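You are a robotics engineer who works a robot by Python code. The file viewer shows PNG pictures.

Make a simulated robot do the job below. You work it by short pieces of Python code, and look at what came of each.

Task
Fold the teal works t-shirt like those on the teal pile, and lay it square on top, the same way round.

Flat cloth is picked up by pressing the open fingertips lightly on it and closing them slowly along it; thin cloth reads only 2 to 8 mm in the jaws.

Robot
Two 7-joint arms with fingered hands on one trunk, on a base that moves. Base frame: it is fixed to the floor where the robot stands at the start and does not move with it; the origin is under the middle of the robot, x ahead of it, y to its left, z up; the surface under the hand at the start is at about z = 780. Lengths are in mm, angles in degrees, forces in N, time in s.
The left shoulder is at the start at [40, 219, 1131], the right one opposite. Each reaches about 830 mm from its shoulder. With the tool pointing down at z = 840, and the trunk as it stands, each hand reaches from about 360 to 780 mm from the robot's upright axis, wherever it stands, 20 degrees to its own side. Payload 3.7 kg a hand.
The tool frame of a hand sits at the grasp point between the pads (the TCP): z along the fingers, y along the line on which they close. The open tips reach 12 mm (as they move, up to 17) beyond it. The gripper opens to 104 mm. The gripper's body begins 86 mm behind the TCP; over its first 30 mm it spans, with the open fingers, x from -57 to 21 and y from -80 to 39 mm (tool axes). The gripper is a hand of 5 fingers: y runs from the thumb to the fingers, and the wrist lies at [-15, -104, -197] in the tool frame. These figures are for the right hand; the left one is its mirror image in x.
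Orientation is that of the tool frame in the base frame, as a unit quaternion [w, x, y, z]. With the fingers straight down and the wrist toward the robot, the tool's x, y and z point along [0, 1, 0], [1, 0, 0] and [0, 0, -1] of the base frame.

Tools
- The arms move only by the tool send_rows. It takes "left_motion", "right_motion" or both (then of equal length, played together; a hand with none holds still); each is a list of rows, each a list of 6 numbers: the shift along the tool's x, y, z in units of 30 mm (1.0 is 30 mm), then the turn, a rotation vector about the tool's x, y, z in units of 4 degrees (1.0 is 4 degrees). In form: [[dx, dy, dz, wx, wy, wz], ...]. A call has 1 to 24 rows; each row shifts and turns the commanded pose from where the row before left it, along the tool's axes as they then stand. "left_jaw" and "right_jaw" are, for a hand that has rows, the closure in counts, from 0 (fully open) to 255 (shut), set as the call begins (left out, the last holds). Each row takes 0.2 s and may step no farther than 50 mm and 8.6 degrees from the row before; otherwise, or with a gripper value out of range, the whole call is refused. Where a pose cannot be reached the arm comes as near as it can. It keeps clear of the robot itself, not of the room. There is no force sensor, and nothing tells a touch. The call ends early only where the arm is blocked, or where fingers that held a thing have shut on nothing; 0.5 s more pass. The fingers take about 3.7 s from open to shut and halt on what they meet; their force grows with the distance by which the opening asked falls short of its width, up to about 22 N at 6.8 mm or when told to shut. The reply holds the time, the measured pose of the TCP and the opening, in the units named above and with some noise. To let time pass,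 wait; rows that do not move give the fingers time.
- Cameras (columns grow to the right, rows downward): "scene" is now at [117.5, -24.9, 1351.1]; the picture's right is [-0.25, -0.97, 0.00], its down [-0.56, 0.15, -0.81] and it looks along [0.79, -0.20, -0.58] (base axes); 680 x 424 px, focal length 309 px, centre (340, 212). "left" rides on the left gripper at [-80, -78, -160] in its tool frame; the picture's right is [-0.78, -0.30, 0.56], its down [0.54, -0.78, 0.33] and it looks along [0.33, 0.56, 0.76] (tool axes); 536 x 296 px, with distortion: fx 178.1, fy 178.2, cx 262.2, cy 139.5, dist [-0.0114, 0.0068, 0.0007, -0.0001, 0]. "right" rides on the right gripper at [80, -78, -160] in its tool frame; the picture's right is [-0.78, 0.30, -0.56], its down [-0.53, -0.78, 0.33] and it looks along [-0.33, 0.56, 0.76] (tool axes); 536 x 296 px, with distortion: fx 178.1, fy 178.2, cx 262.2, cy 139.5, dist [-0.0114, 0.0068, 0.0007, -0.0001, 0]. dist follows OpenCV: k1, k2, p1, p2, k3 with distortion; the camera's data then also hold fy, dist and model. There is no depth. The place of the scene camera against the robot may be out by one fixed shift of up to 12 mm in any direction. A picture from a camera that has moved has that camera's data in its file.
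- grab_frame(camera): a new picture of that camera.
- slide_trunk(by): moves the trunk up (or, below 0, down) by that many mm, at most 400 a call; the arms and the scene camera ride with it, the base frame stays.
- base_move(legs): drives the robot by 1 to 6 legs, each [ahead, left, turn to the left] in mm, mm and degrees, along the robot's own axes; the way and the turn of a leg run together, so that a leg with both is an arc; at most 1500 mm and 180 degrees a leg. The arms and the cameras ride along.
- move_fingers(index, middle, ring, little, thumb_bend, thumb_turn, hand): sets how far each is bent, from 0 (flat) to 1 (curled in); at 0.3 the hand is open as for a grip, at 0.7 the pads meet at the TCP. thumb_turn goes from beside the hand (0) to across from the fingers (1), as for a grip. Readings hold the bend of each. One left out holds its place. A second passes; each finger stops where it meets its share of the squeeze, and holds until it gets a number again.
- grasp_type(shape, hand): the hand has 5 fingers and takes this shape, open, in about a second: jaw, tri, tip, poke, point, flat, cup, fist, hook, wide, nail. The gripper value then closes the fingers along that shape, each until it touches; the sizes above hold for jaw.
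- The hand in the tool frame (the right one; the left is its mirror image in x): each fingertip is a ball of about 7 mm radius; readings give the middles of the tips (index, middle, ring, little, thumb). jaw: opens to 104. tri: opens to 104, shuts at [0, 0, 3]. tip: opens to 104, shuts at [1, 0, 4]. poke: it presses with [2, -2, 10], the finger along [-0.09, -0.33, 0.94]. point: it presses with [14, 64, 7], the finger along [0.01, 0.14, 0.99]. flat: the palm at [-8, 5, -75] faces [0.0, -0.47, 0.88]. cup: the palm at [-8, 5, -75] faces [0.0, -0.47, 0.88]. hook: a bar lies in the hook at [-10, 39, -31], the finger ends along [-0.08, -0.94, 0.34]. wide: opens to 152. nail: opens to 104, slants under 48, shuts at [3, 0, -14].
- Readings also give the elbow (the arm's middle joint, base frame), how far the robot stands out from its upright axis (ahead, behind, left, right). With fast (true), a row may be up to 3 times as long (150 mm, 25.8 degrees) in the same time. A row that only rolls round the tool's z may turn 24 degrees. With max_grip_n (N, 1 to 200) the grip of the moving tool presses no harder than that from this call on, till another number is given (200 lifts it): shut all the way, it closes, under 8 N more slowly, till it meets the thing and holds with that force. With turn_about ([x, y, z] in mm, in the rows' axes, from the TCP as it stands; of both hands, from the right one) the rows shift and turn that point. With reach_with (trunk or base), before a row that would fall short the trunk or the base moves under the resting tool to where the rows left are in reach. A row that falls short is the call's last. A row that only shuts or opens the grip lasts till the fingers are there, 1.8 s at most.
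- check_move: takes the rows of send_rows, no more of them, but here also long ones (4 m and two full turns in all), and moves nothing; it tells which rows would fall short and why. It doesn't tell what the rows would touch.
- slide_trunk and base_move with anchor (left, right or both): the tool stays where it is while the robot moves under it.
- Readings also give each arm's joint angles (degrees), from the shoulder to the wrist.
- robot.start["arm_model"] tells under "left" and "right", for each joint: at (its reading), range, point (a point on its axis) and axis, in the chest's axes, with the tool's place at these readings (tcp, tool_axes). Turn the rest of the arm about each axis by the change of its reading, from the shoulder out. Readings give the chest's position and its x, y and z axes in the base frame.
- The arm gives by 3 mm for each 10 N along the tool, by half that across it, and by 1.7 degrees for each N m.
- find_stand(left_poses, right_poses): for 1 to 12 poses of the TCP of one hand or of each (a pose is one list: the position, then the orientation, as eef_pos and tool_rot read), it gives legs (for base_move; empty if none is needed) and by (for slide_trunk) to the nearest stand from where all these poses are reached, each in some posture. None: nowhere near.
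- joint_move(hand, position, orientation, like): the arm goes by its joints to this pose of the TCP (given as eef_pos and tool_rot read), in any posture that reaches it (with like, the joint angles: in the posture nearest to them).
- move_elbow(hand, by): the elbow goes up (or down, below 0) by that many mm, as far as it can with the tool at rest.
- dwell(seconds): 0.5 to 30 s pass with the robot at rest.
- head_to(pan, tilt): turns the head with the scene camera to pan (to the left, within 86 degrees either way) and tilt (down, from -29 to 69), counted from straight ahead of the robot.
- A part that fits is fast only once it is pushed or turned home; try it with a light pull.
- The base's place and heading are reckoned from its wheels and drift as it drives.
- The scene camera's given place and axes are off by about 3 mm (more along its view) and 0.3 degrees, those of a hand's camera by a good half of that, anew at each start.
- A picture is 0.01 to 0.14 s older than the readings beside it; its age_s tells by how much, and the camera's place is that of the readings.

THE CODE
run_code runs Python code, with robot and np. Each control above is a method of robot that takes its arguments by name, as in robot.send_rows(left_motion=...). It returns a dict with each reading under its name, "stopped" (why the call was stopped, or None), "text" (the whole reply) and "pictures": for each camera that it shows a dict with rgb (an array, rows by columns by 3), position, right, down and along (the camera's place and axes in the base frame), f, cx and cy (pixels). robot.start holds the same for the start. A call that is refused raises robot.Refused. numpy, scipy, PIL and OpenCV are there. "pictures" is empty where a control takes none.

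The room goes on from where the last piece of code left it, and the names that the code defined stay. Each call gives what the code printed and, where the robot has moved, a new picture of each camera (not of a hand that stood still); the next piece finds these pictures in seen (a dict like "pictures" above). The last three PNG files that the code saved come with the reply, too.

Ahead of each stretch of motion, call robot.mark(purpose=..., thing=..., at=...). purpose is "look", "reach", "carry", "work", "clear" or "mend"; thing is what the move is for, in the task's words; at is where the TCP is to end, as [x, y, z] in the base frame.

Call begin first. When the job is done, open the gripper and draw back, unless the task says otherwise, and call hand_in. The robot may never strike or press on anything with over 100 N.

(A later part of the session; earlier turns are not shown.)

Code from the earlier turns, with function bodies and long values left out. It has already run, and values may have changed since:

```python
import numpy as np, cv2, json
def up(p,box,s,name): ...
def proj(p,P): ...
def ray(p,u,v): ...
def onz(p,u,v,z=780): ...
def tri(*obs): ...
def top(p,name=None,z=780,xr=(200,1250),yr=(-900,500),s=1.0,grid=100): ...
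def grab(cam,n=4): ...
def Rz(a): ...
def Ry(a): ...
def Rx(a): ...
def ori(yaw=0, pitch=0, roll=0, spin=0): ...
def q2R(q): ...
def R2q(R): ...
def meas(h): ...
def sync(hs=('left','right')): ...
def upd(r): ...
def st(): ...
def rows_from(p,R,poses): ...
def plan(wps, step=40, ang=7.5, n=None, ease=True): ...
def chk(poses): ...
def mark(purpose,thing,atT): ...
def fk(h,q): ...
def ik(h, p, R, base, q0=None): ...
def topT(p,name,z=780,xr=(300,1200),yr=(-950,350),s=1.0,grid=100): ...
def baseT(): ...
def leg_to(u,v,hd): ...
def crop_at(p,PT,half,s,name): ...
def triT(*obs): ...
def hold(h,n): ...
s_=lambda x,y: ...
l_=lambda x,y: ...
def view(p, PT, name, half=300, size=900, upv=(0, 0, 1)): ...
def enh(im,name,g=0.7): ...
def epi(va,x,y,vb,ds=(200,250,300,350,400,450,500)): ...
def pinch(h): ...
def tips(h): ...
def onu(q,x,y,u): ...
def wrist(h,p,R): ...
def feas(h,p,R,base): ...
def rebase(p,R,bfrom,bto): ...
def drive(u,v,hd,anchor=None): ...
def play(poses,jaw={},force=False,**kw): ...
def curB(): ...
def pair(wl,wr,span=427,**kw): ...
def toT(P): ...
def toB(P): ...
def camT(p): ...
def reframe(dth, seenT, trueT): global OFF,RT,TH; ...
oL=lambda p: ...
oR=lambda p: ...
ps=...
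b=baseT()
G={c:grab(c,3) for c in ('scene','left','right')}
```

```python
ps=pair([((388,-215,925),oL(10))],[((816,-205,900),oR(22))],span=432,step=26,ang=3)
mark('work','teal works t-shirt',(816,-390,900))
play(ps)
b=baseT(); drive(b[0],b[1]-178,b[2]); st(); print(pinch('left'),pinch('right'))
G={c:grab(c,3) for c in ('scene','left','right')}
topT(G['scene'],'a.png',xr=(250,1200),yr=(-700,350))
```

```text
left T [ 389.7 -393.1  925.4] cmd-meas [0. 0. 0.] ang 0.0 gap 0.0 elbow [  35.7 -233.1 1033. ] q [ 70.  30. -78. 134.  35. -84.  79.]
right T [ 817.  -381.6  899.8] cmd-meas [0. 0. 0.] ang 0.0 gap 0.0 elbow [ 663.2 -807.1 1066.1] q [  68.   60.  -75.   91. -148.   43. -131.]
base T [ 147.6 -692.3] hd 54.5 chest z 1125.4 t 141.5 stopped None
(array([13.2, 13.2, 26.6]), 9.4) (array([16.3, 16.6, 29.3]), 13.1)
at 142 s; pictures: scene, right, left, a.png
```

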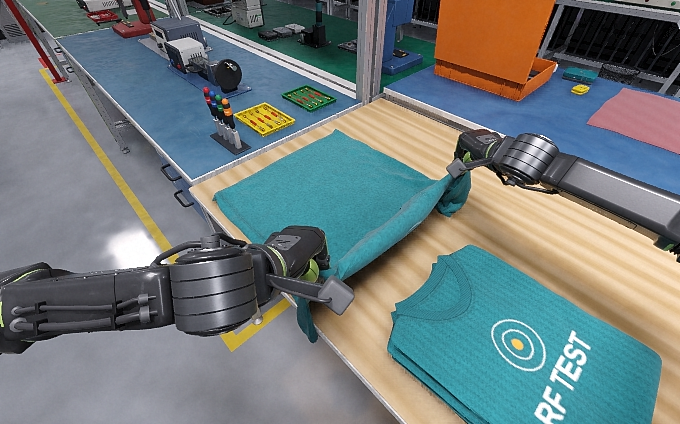

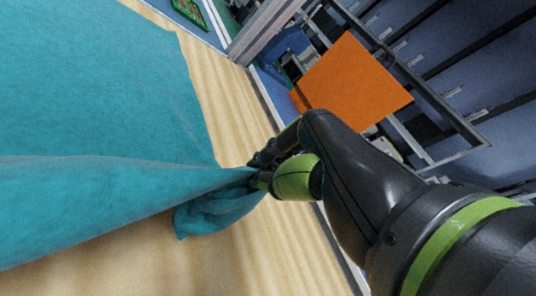

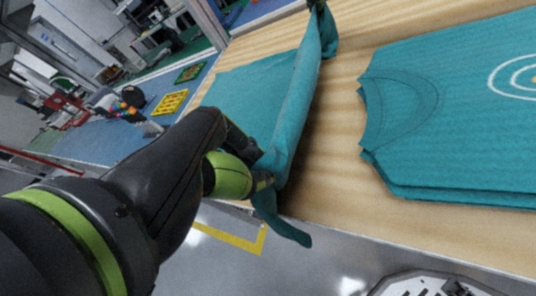

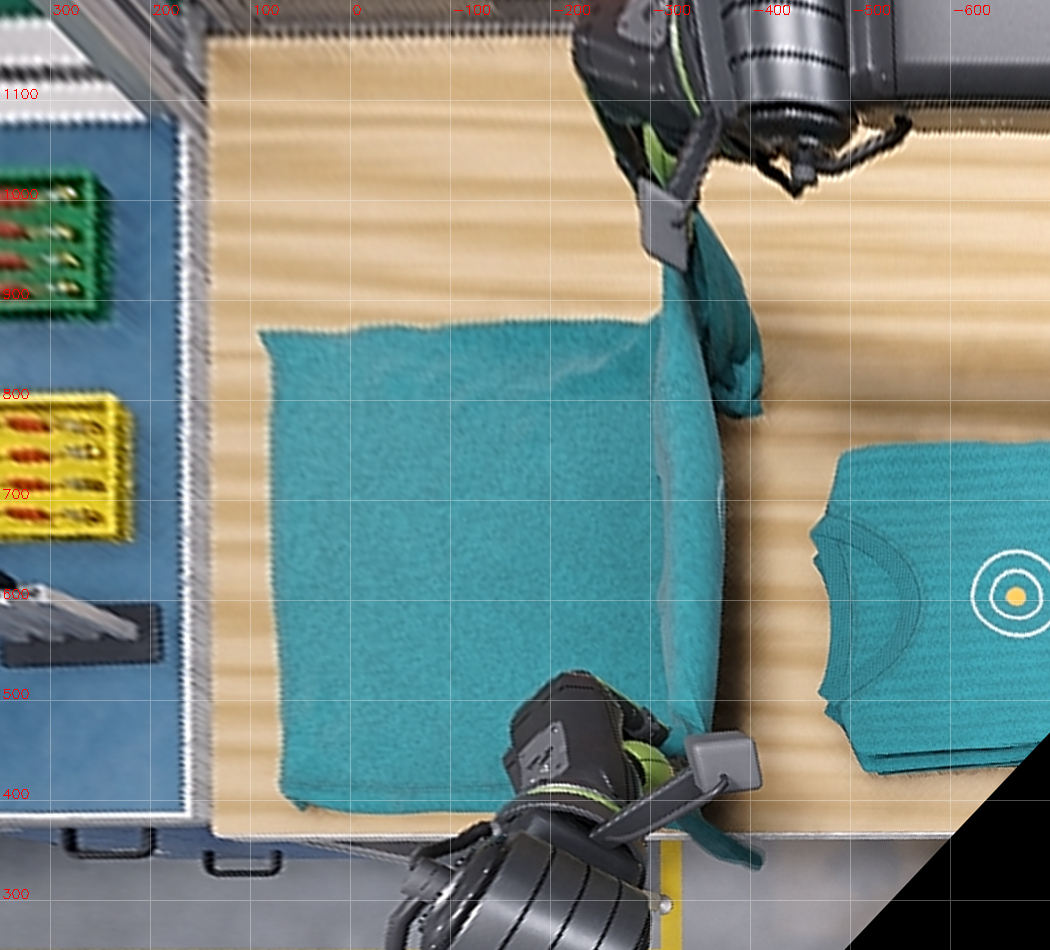

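```python
vr=view(G['right'],(820,-370,820),None,half=130); enh(vr['rgb'],'a.png')
vl=view(G['left'],(700,-370,850),None,half=200); enh(vl['rgb'],'b.png')
vs=view(G['scene'],(800,-380,840),None,half=150); enh(vs['rgb'],'c.png')
```

```text
at 142 s; pictures: a.png, b.png, c.png
```

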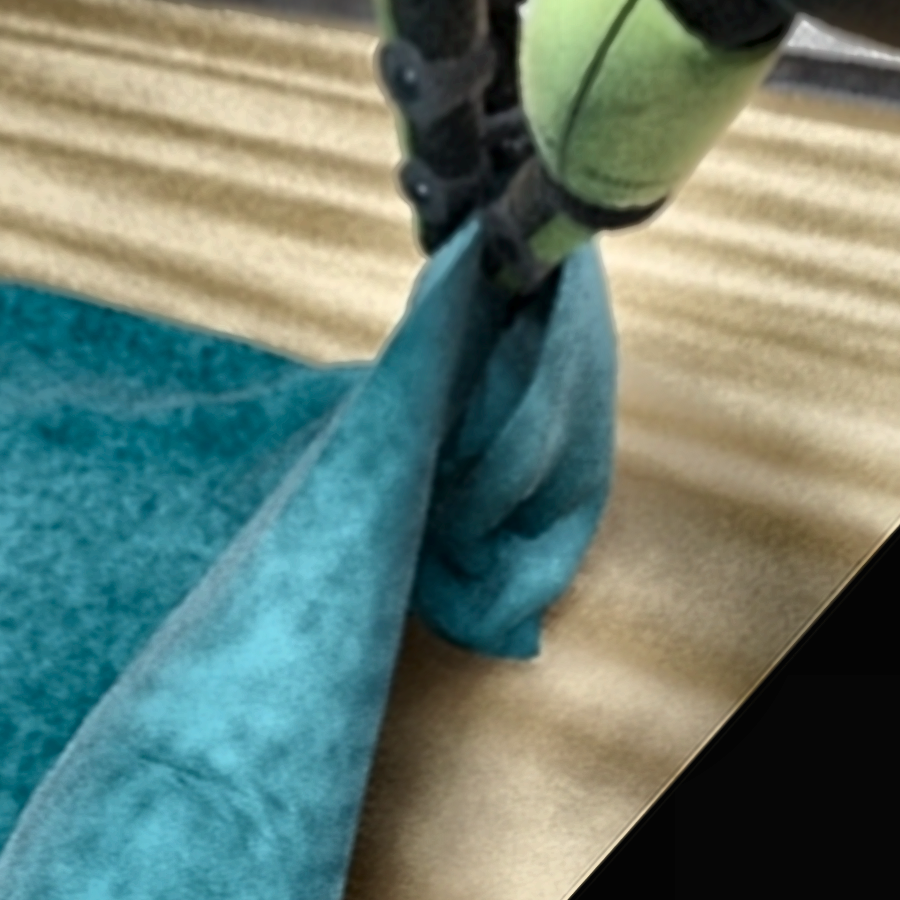

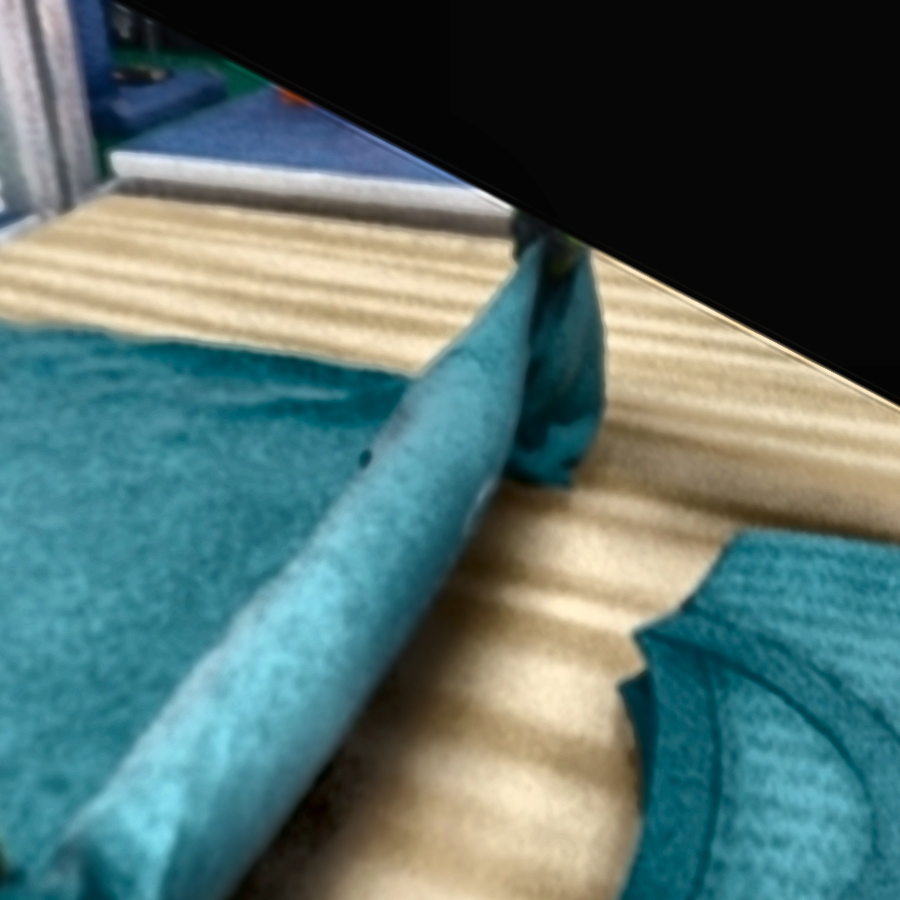

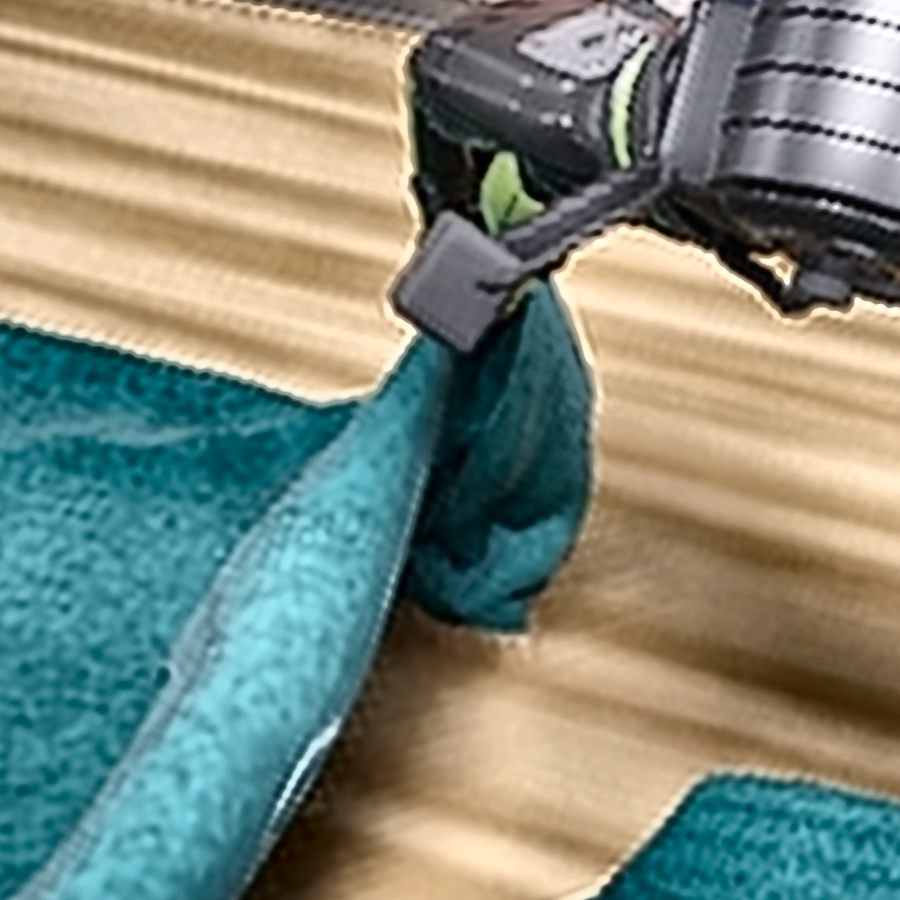

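```python
ps=pair([((455,-385,925),ori(35,10,-10))],[((900,-325,962),ori(70,28,-14))],span=448,step=18,ang=3)
mark('work','teal works t-shirt',(900,-325,962))
play(ps); st(); print(pinch('left'),pinch('right'))
G={c:grab(c,3) for c in ('scene','left','right')}
topT(G['scene'],'a.png',xr=(250,1200),yr=(-700,350))
vs=view(G['scene'],(880,-340,860),None,half=170); enh(vs['rgb'],'c.png')
vr=view(G['right'],(880,-340,840),None,half=170); enh(vr['rgb'],'b.png')
```

```text
left T [ 457.1 -384.9  926.1] cmd-meas [-0.8  0.  -1. ] ang 0.3 gap 0.0 elbow [  91.9 -245.5 1033.1] q [ 72.  20. -78. 120.  34. -83.  78.]
right T [ 898.6 -324.3  962.9] cmd-meas [ 0.1 -0.9 -1. ] ang 0.3 gap 0.0 elbow [ 665.2 -746.8 1102. ] q [  83.   50.  -85.   62. -113.   23. -172.]
base T [ 147.5 -692.2] hd 54.5 chest z 1124.8 t 144.3 stopped None
(array([12.5, 12.2, 26.1]), 8.2) (array([14.8, 15.6, 29.3]), 11.5)
at 145 s; pictures: scene, right, left, a.png, c.png, b.png
```

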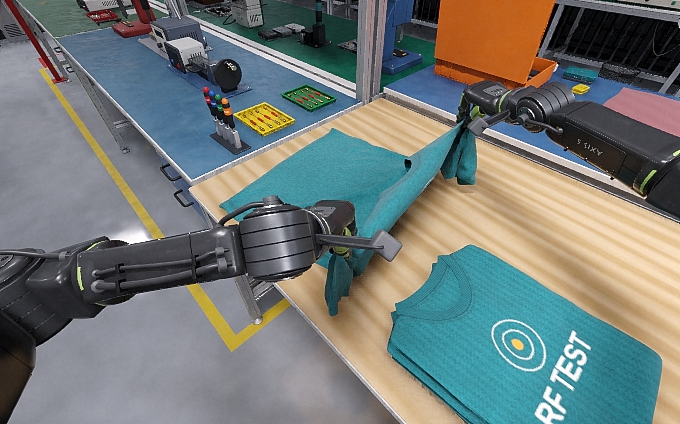

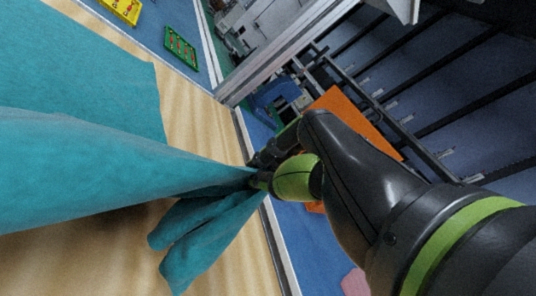

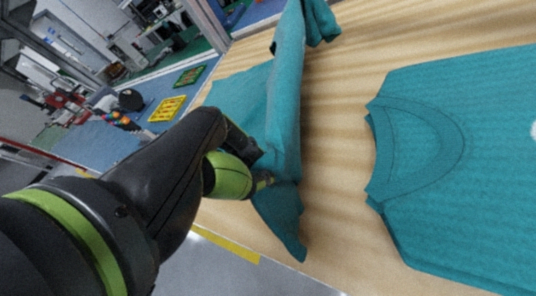

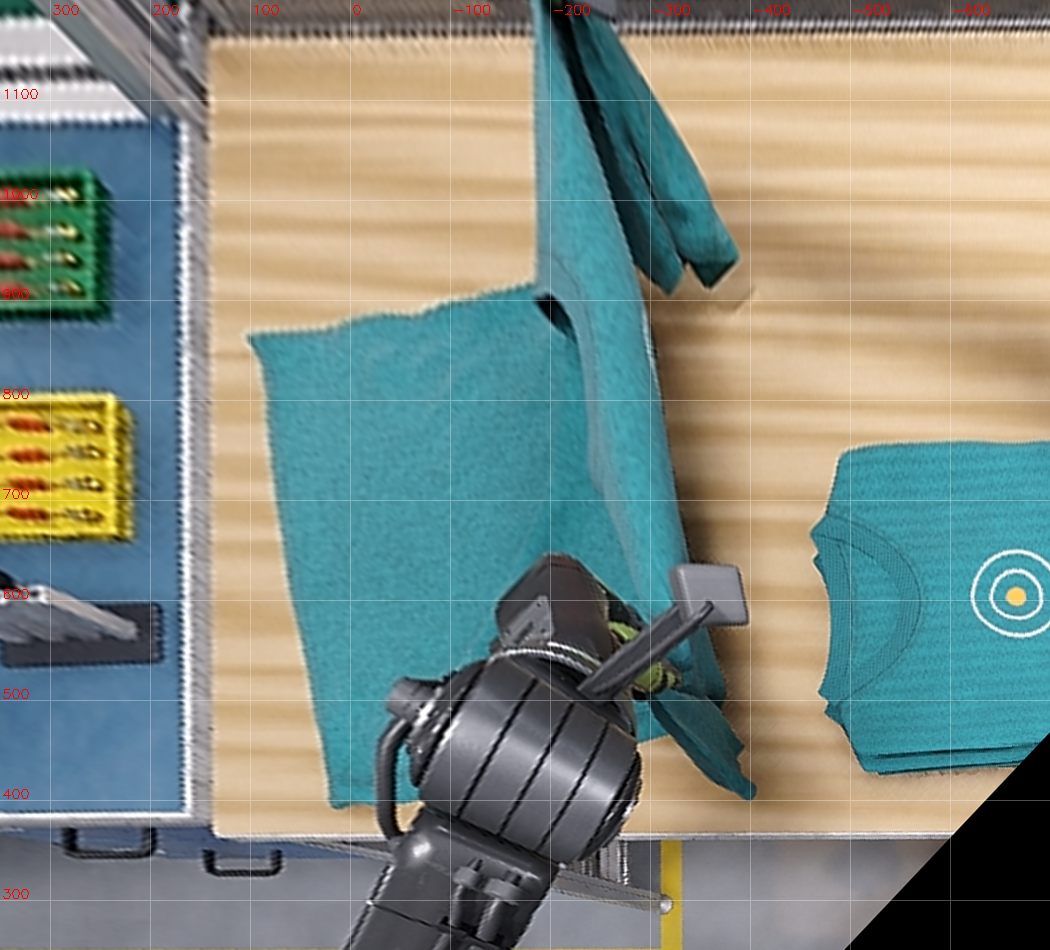

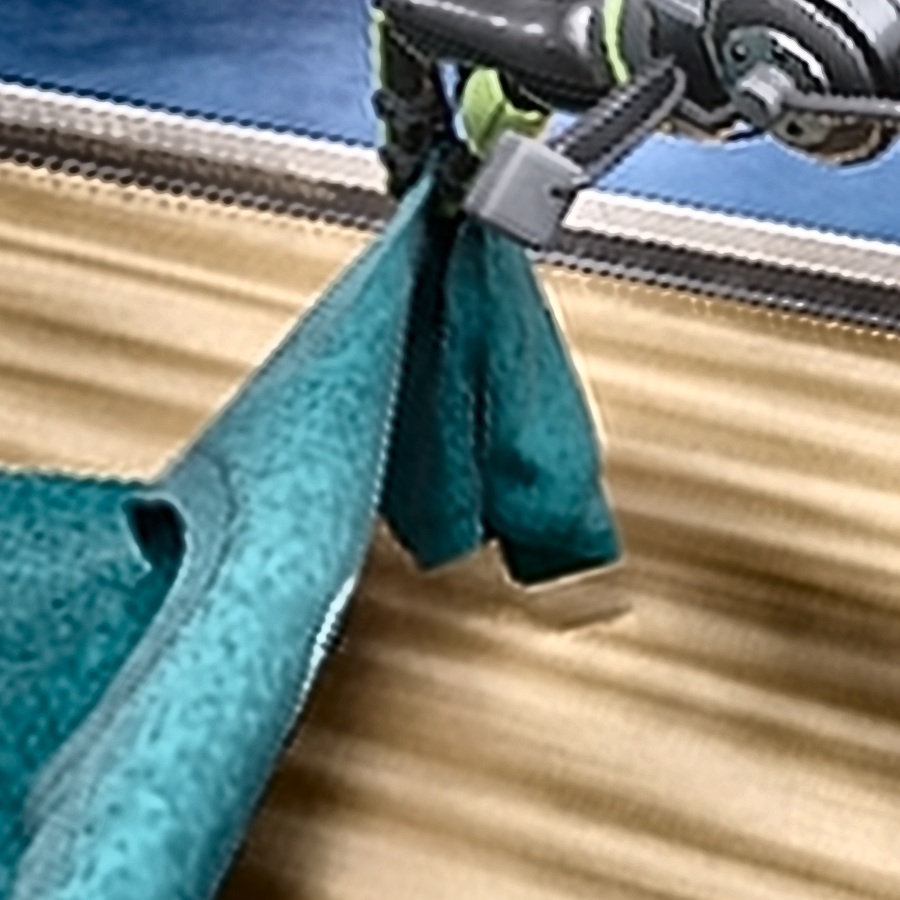

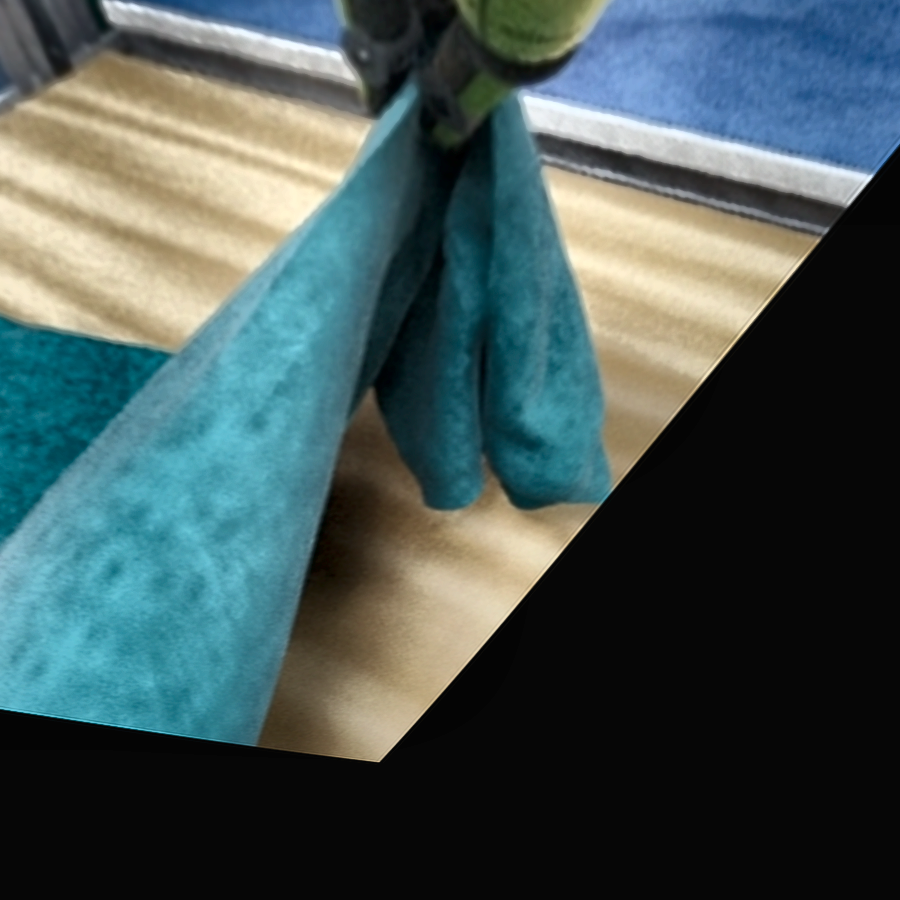

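```python
ps=pair([((440,-380,905),ori(35,10,-10)),((390,-378,878),ori(35,10,-10)),((388,-435,835),ori(35,8,-8)),((390,-478,803),ori(35,6,-5))],
        [((885,-328,918),ori(68,26,-14)),((835,-350,868),ori(68,22,-14)),((836,-415,828),ori(66,18,-10)),((840,-462,801),ori(64,14,-6))],span=450,step=16,ang=3)
mark('work','teal works t-shirt',(840,-462,801))
play(ps); st(); print(pinch('left'),pinch('right'))
G={c:grab(c,3) for c in ('scene','left','right')}
topT(G['scene'],'a.png',xr=(250,1200),yr=(-700,350))
vr=view(G['right'],(850,-400,800),None,half=170); enh(vr['rgb'],'b.png')
```

```text
left T [ 390.3 -477.6  803.6] cmd-meas [-0.1 -0.4 -0.6] ang 0.4 gap 0.0 elbow [  94.4 -291.5  946.9] q [ 55.  14. -94. 128.  12. -95.  88.]
right T [ 839.4 -459.8  803. ] cmd-meas [ 0.5 -2.2 -2. ] ang 0.3 gap 0.0 elbow [ 658.6 -846.6 1071.1] q [  67.   67.  -87.   83. -125.   22. -153.]
base T [ 147.5 -692.2] hd 54.5 chest z 1125.7 t 148.9 stopped None
(array([13.3, 12.2, 26.1]), 8.7) (array([14.8, 15.6, 29.3]), 11.5)
at 149 s; pictures: scene, right, left, a.png, b.png
```

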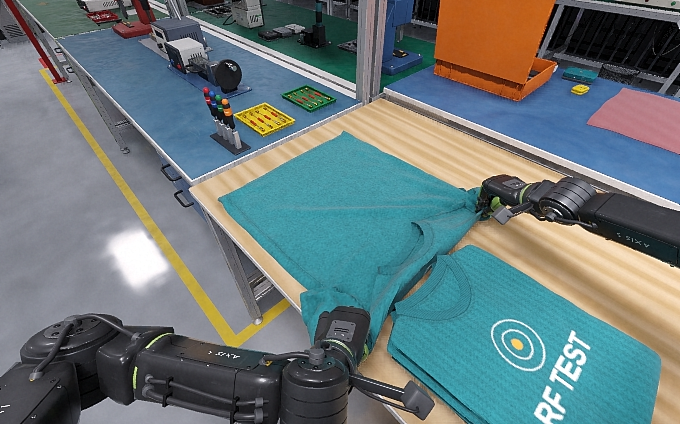

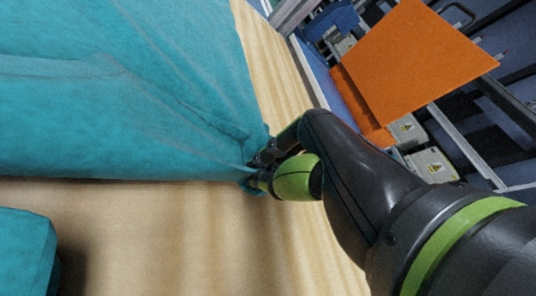

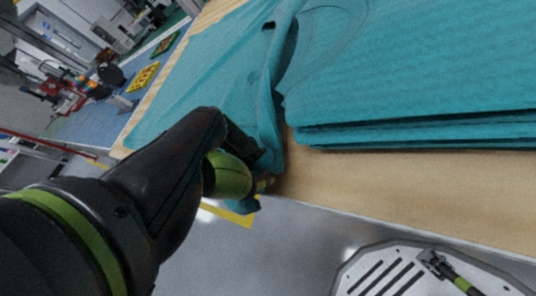

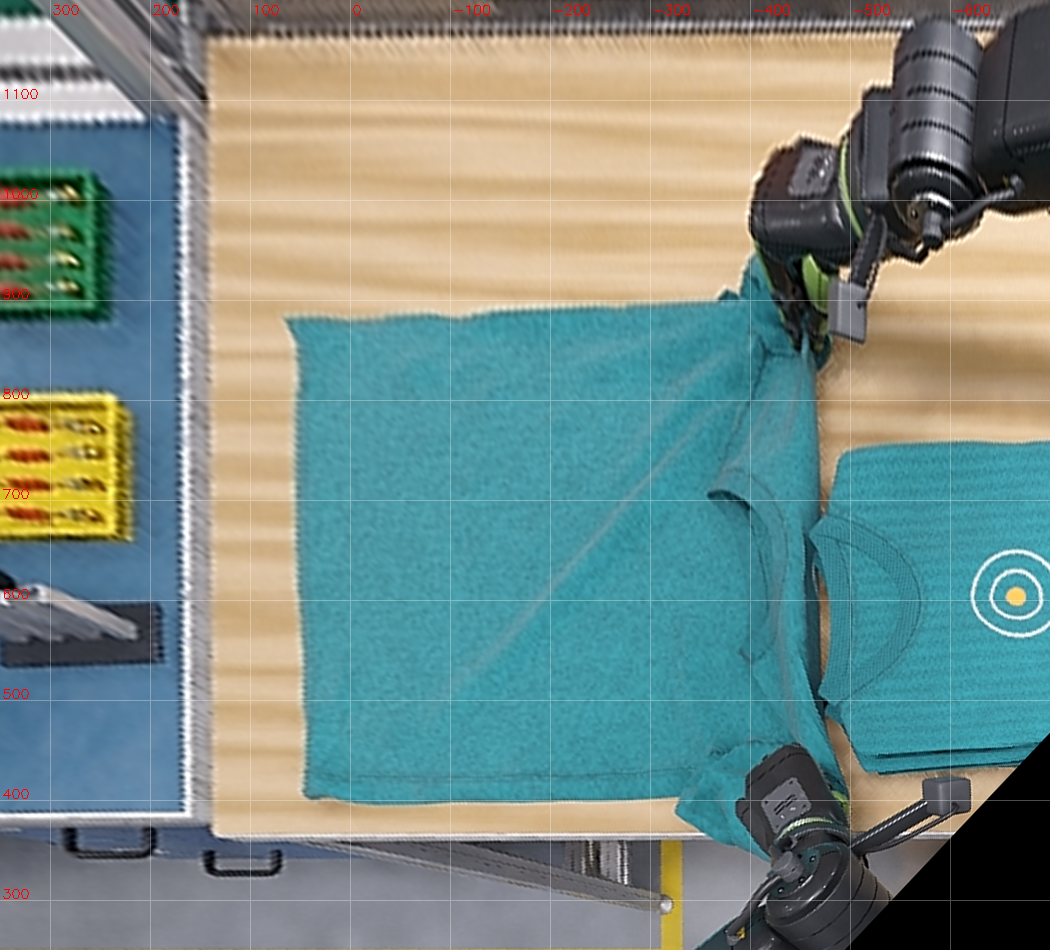

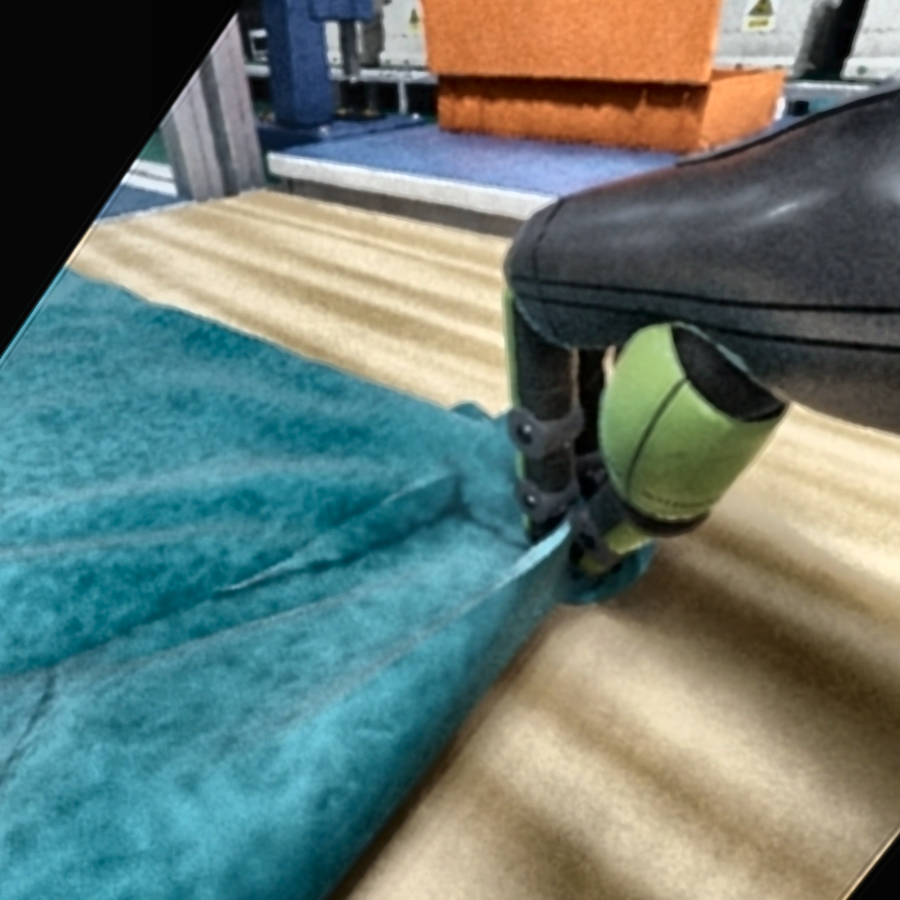

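```python
mark('clear','teal works t-shirt',(720,-385,870))
play({'right':hold('right',5)},jaw={'right':150})
ps=plan({'right':[((838,-458,850),ori(64,12,-6)),((780,-420,880),ori(62,8,-3)),((722,-385,872),ori(60,4,0))]},step=25)
play(ps); st()
G={c:grab(c,4) for c in ('scene','left','right')}
topT(G['scene'],'a.png',xr=(300,1050),yr=(-700,-150),s=1.5)
vr=view(G['right'],(720,-390,795),None,half=150); enh(vr['rgb'],'b.png')
vl=view(G['left'],(700,-400,795),None,half=200); enh(vl['rgb'],'c.png')
```

```text
left T [ 390.  -478.2  803.4] cmd-meas [ 0.2  0.2 -0.4] ang 0.3 gap 0.0 elbow [  94.6 -290.5  946.8] q [ 55.  14. -94. 128.  12. -95.  87.]
right T [ 722.  -385.5  872.6] cmd-meas [ 0.   0.5 -0.6] ang 0.2 gap 43.2 elbow [ 667.3 -788.6 1086.1] q [  77.   58.  -84.   96. -124.   53. -138.]
base T [ 147.5 -692.2] hd 54.5 chest z 1125.7 t 153.7 stopped None
at 154 s; pictures: scene, right, a.png, b.png, c.png
```

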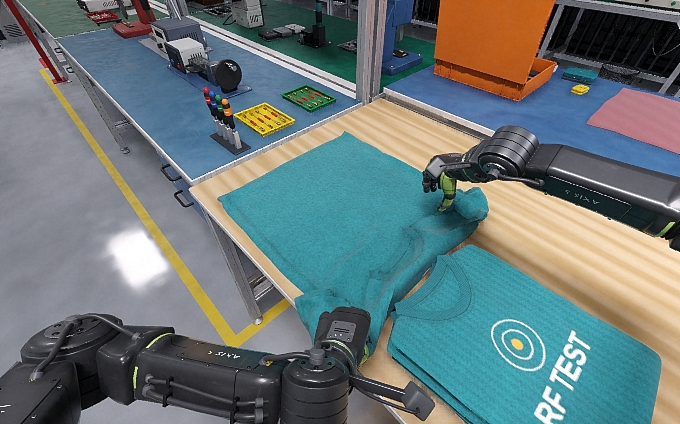

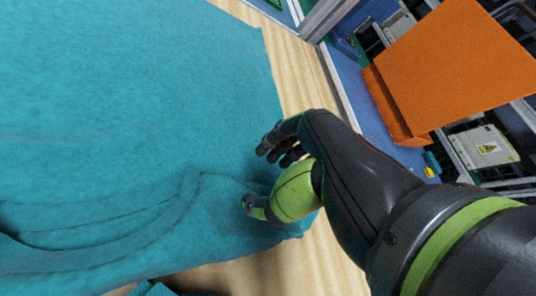

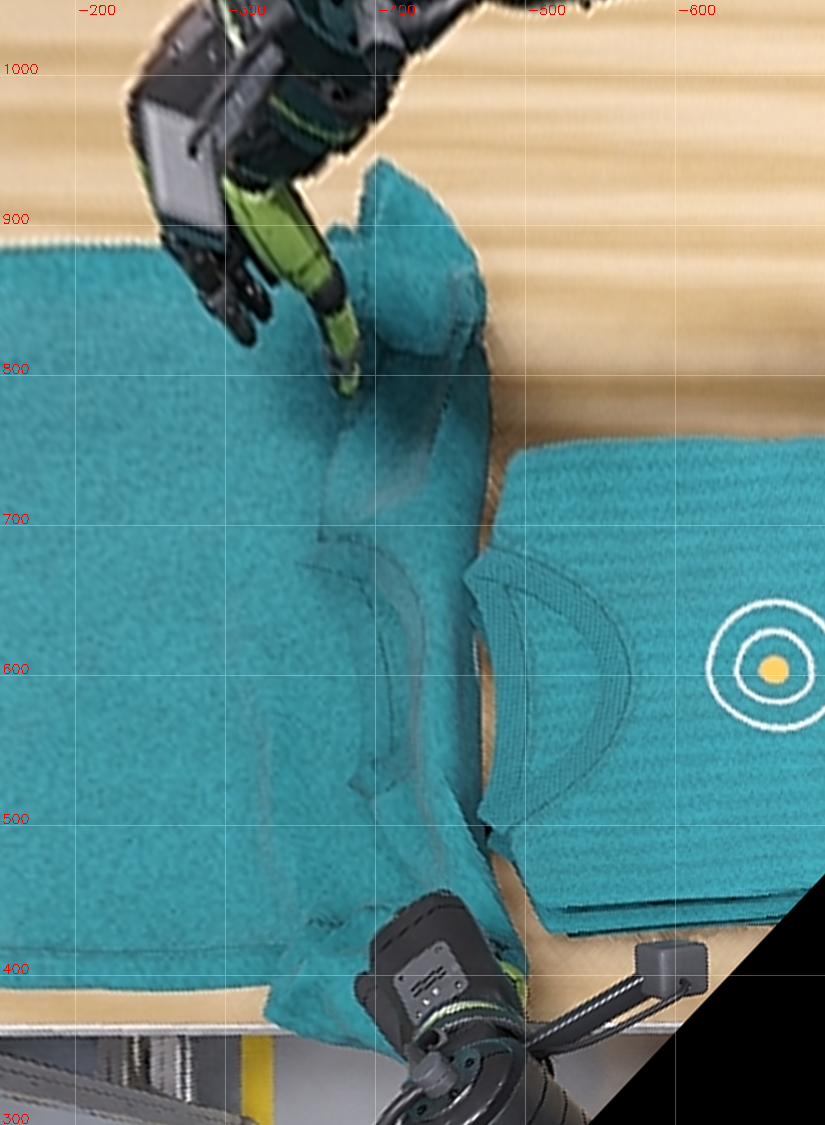

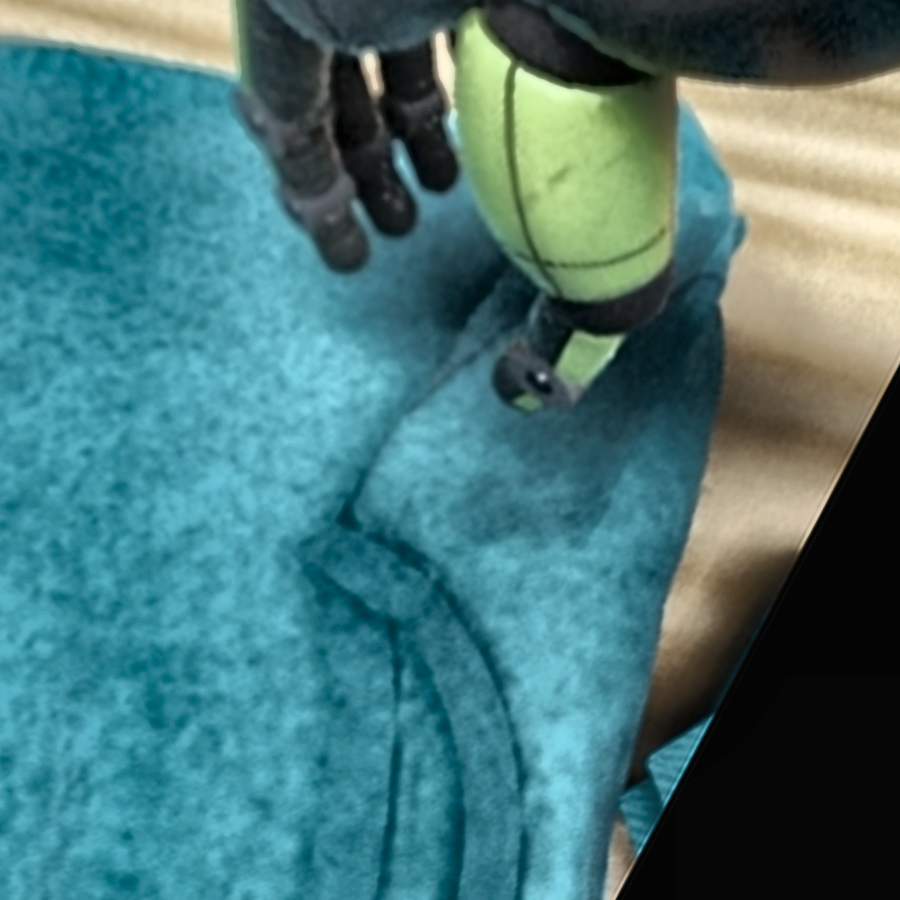

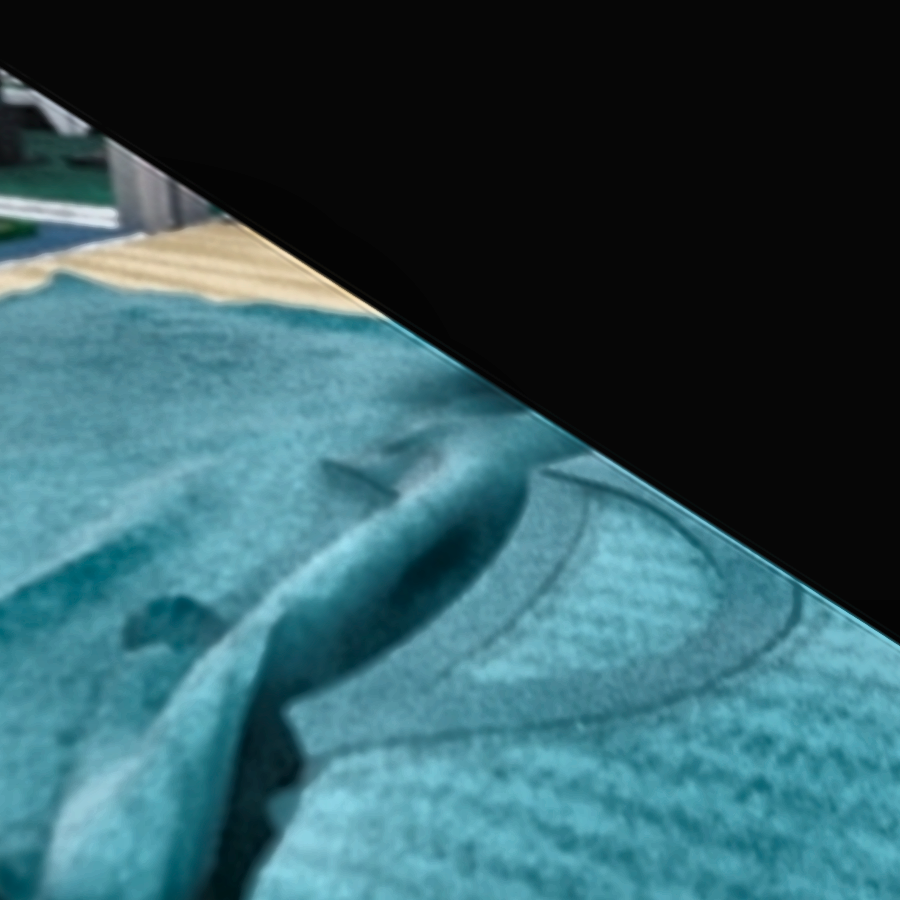

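```python
qs=camT(G['scene'])
def sT(u,v,z=780): 
    x,y=proj(qs,np.array([u,v,z])); return (qs,x,y)
print('neck pt',tri((vr,348,518),sT(690,-362)))
print('collar tip',tri((vr,297,548),sT(674,-348),(vl,322,460)))
print('hem far',tri((camT(G['right']),262,28),(qs,345,131.5)))
for z in (785,795): print(z,[onz(vr,x,y,z) for x,y in[(348,518),(400,415),(470,340),(505,275),(690,500),(520,780)]])
print(tips('right'))
```

```text
neck pt (array([ 694.5, -360. ,  774.8]), [0.4, 0.4])
collar tip (array([ 672.9, -350.4,  787.9]), [3.0, 4.1, 2.4])
hem far (array([880.2,  55.9, 782.9]), [1.8, 1.8])
785 [array([ 691.2, -362.9,  785. ]), array([ 733.3, -367.7,  785. ]), array([ 771.1, -383.3,  785. ]), array([ 804.5, -388.4,  785. ]), array([ 728.8, -471.6,  785. ]), array([ 628.5, -436.9,  785. ])]
795 [array([ 687.7, -365.3,  795. ]), array([ 728.2, -370. ,  795. ]), array([ 764.4, -384.8,  795. ]), array([ 796.4, -389.8,  795. ]), array([ 723.8, -469.5,  795. ]), array([ 627.7, -436.2,  795. ])]
[[ 730.9 -357.   870.8]
 [ 745.9 -366.   870.4]
 [ 760.1 -374.4  874.2]
 [ 774.4 -380.7  886.8]
 [ 707.4 -412.1  867.3]]
at 154 s; pictures: none, as the robot has not moved
```

```python
Rg=ori(74,-3,0)
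mark('reach','teal works t-shirt',(714,-400,793))
play(plan({'right':[((715,-399,825),Rg),((714,-400,793),Rg)]},step=14,ang=4)); st(); print(tips('right'))
G={c:grab(c,4) for c in ('left','right')}
vr=view(G['right'],(714,-400,790),None,half=90); enh(vr['rgb'],'b.png')
vl=view(G['left'],(700,-400,795),None,half=120); enh(vl['rgb'],'c.png')
```

```text
left T [ 389.8 -478.   803.3] cmd-meas [ 0.3 -0.  -0.3] ang 0.3 gap 0.0 elbow [  94.4 -291.6  947.9] q [ 55.  14. -94. 127.  12. -95.  88.]
right T [ 714.3 -400.7  793.9] cmd-meas [-0.3  0.7 -0.9] ang 0.1 gap 43.2 elbow [ 663.4 -777.8 1068. ] q [  73.   55.  -88.   86. -109.   44. -162.]
base T [ 147.5 -692.2] hd 54.5 chest z 1126.3 t 155.7 stopped None
[[ 716.  -371.3  788.6]
 [ 732.7 -376.5  788.2]
 [ 748.6 -380.9  792. ]
 [ 764.4 -382.1  804.2]
 [ 706.4 -430.5  792.3]]
at 156 s; pictures: scene, right, b.png, c.png
```

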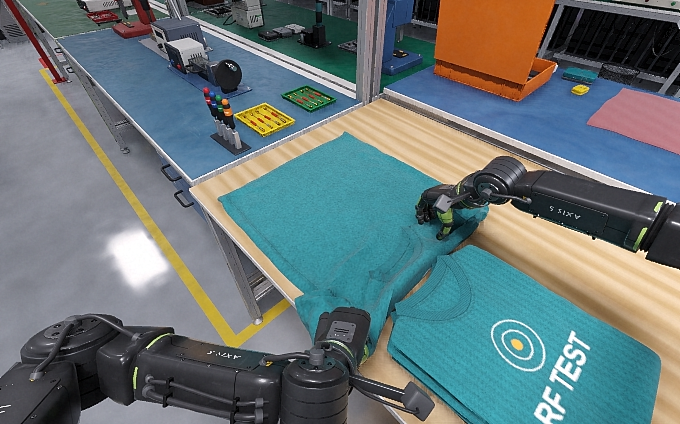

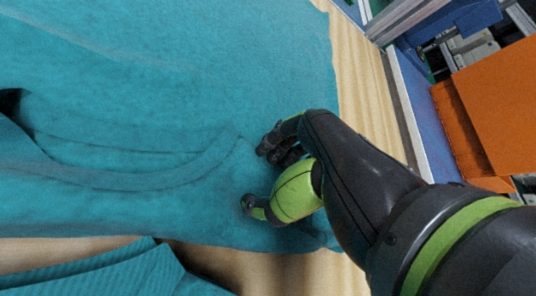

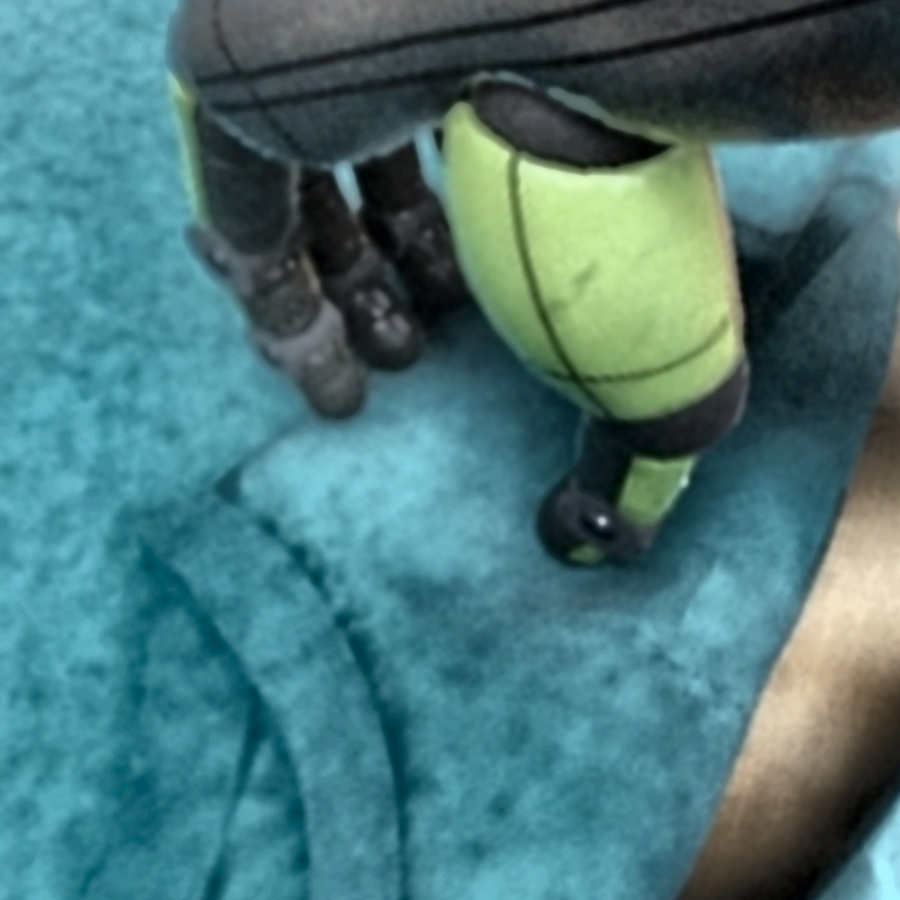

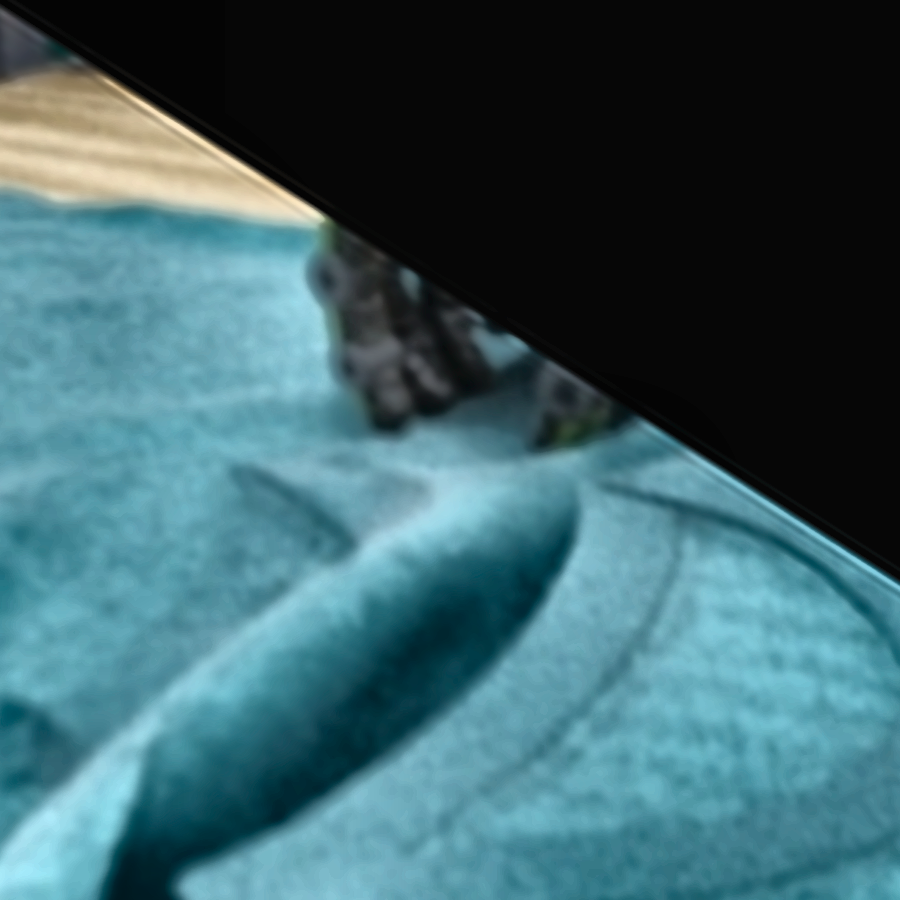

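```python
p0=np.array([714,-400,790.]); yv=Rg[:,1]*[1,1,0]
ps={'right':[(p0+yv*d,Rg) for d in (0,2,5,8,11,14,17,19,20,20,20,20)]}
mark('reach','teal works t-shirt',p0+20*yv)
play(ps,jaw={'right':255}); st(); print(tips('right'),pinch('right'))
G={c:grab(c,4) for c in ('left','right')}
vr=view(G['right'],(718,-385,790),None,half=90); enh(vr['rgb'],'b.png')
vl=view(G['left'],(700,-390,795),None,half=120); enh(vl['rgb'],'c.png')
```

```text
left T [ 389.8 -478.1  803.4] cmd-meas [ 0.3  0.1 -0.4] ang 0.3 gap 0.0 elbow [  94.4 -291.6  947.9] q [ 55.  14. -94. 127.  12. -95.  87.]
right T [ 719.9 -381.2  791.7] cmd-meas [-0.4  0.4 -1.7] ang 0.1 gap 0.0 elbow [ 661.6 -758.2 1065.1] q [  73.   51.  -88.   81. -108.   44. -164.]
base T [ 147.5 -692.2] hd 54.5 chest z 1126.3 t 158.3 stopped None
[[ 716.  -377.1  787.6]
 [ 729.7 -382.3  787.6]
 [ 747.  -389.3  790.3]
 [ 760.9 -390.3  803.4]
 [ 718.6 -389.   788.4]] (array([12.2, 12.9, 28.4]), 10.1)
at 158 s; pictures: scene, right, b.png, c.png
```

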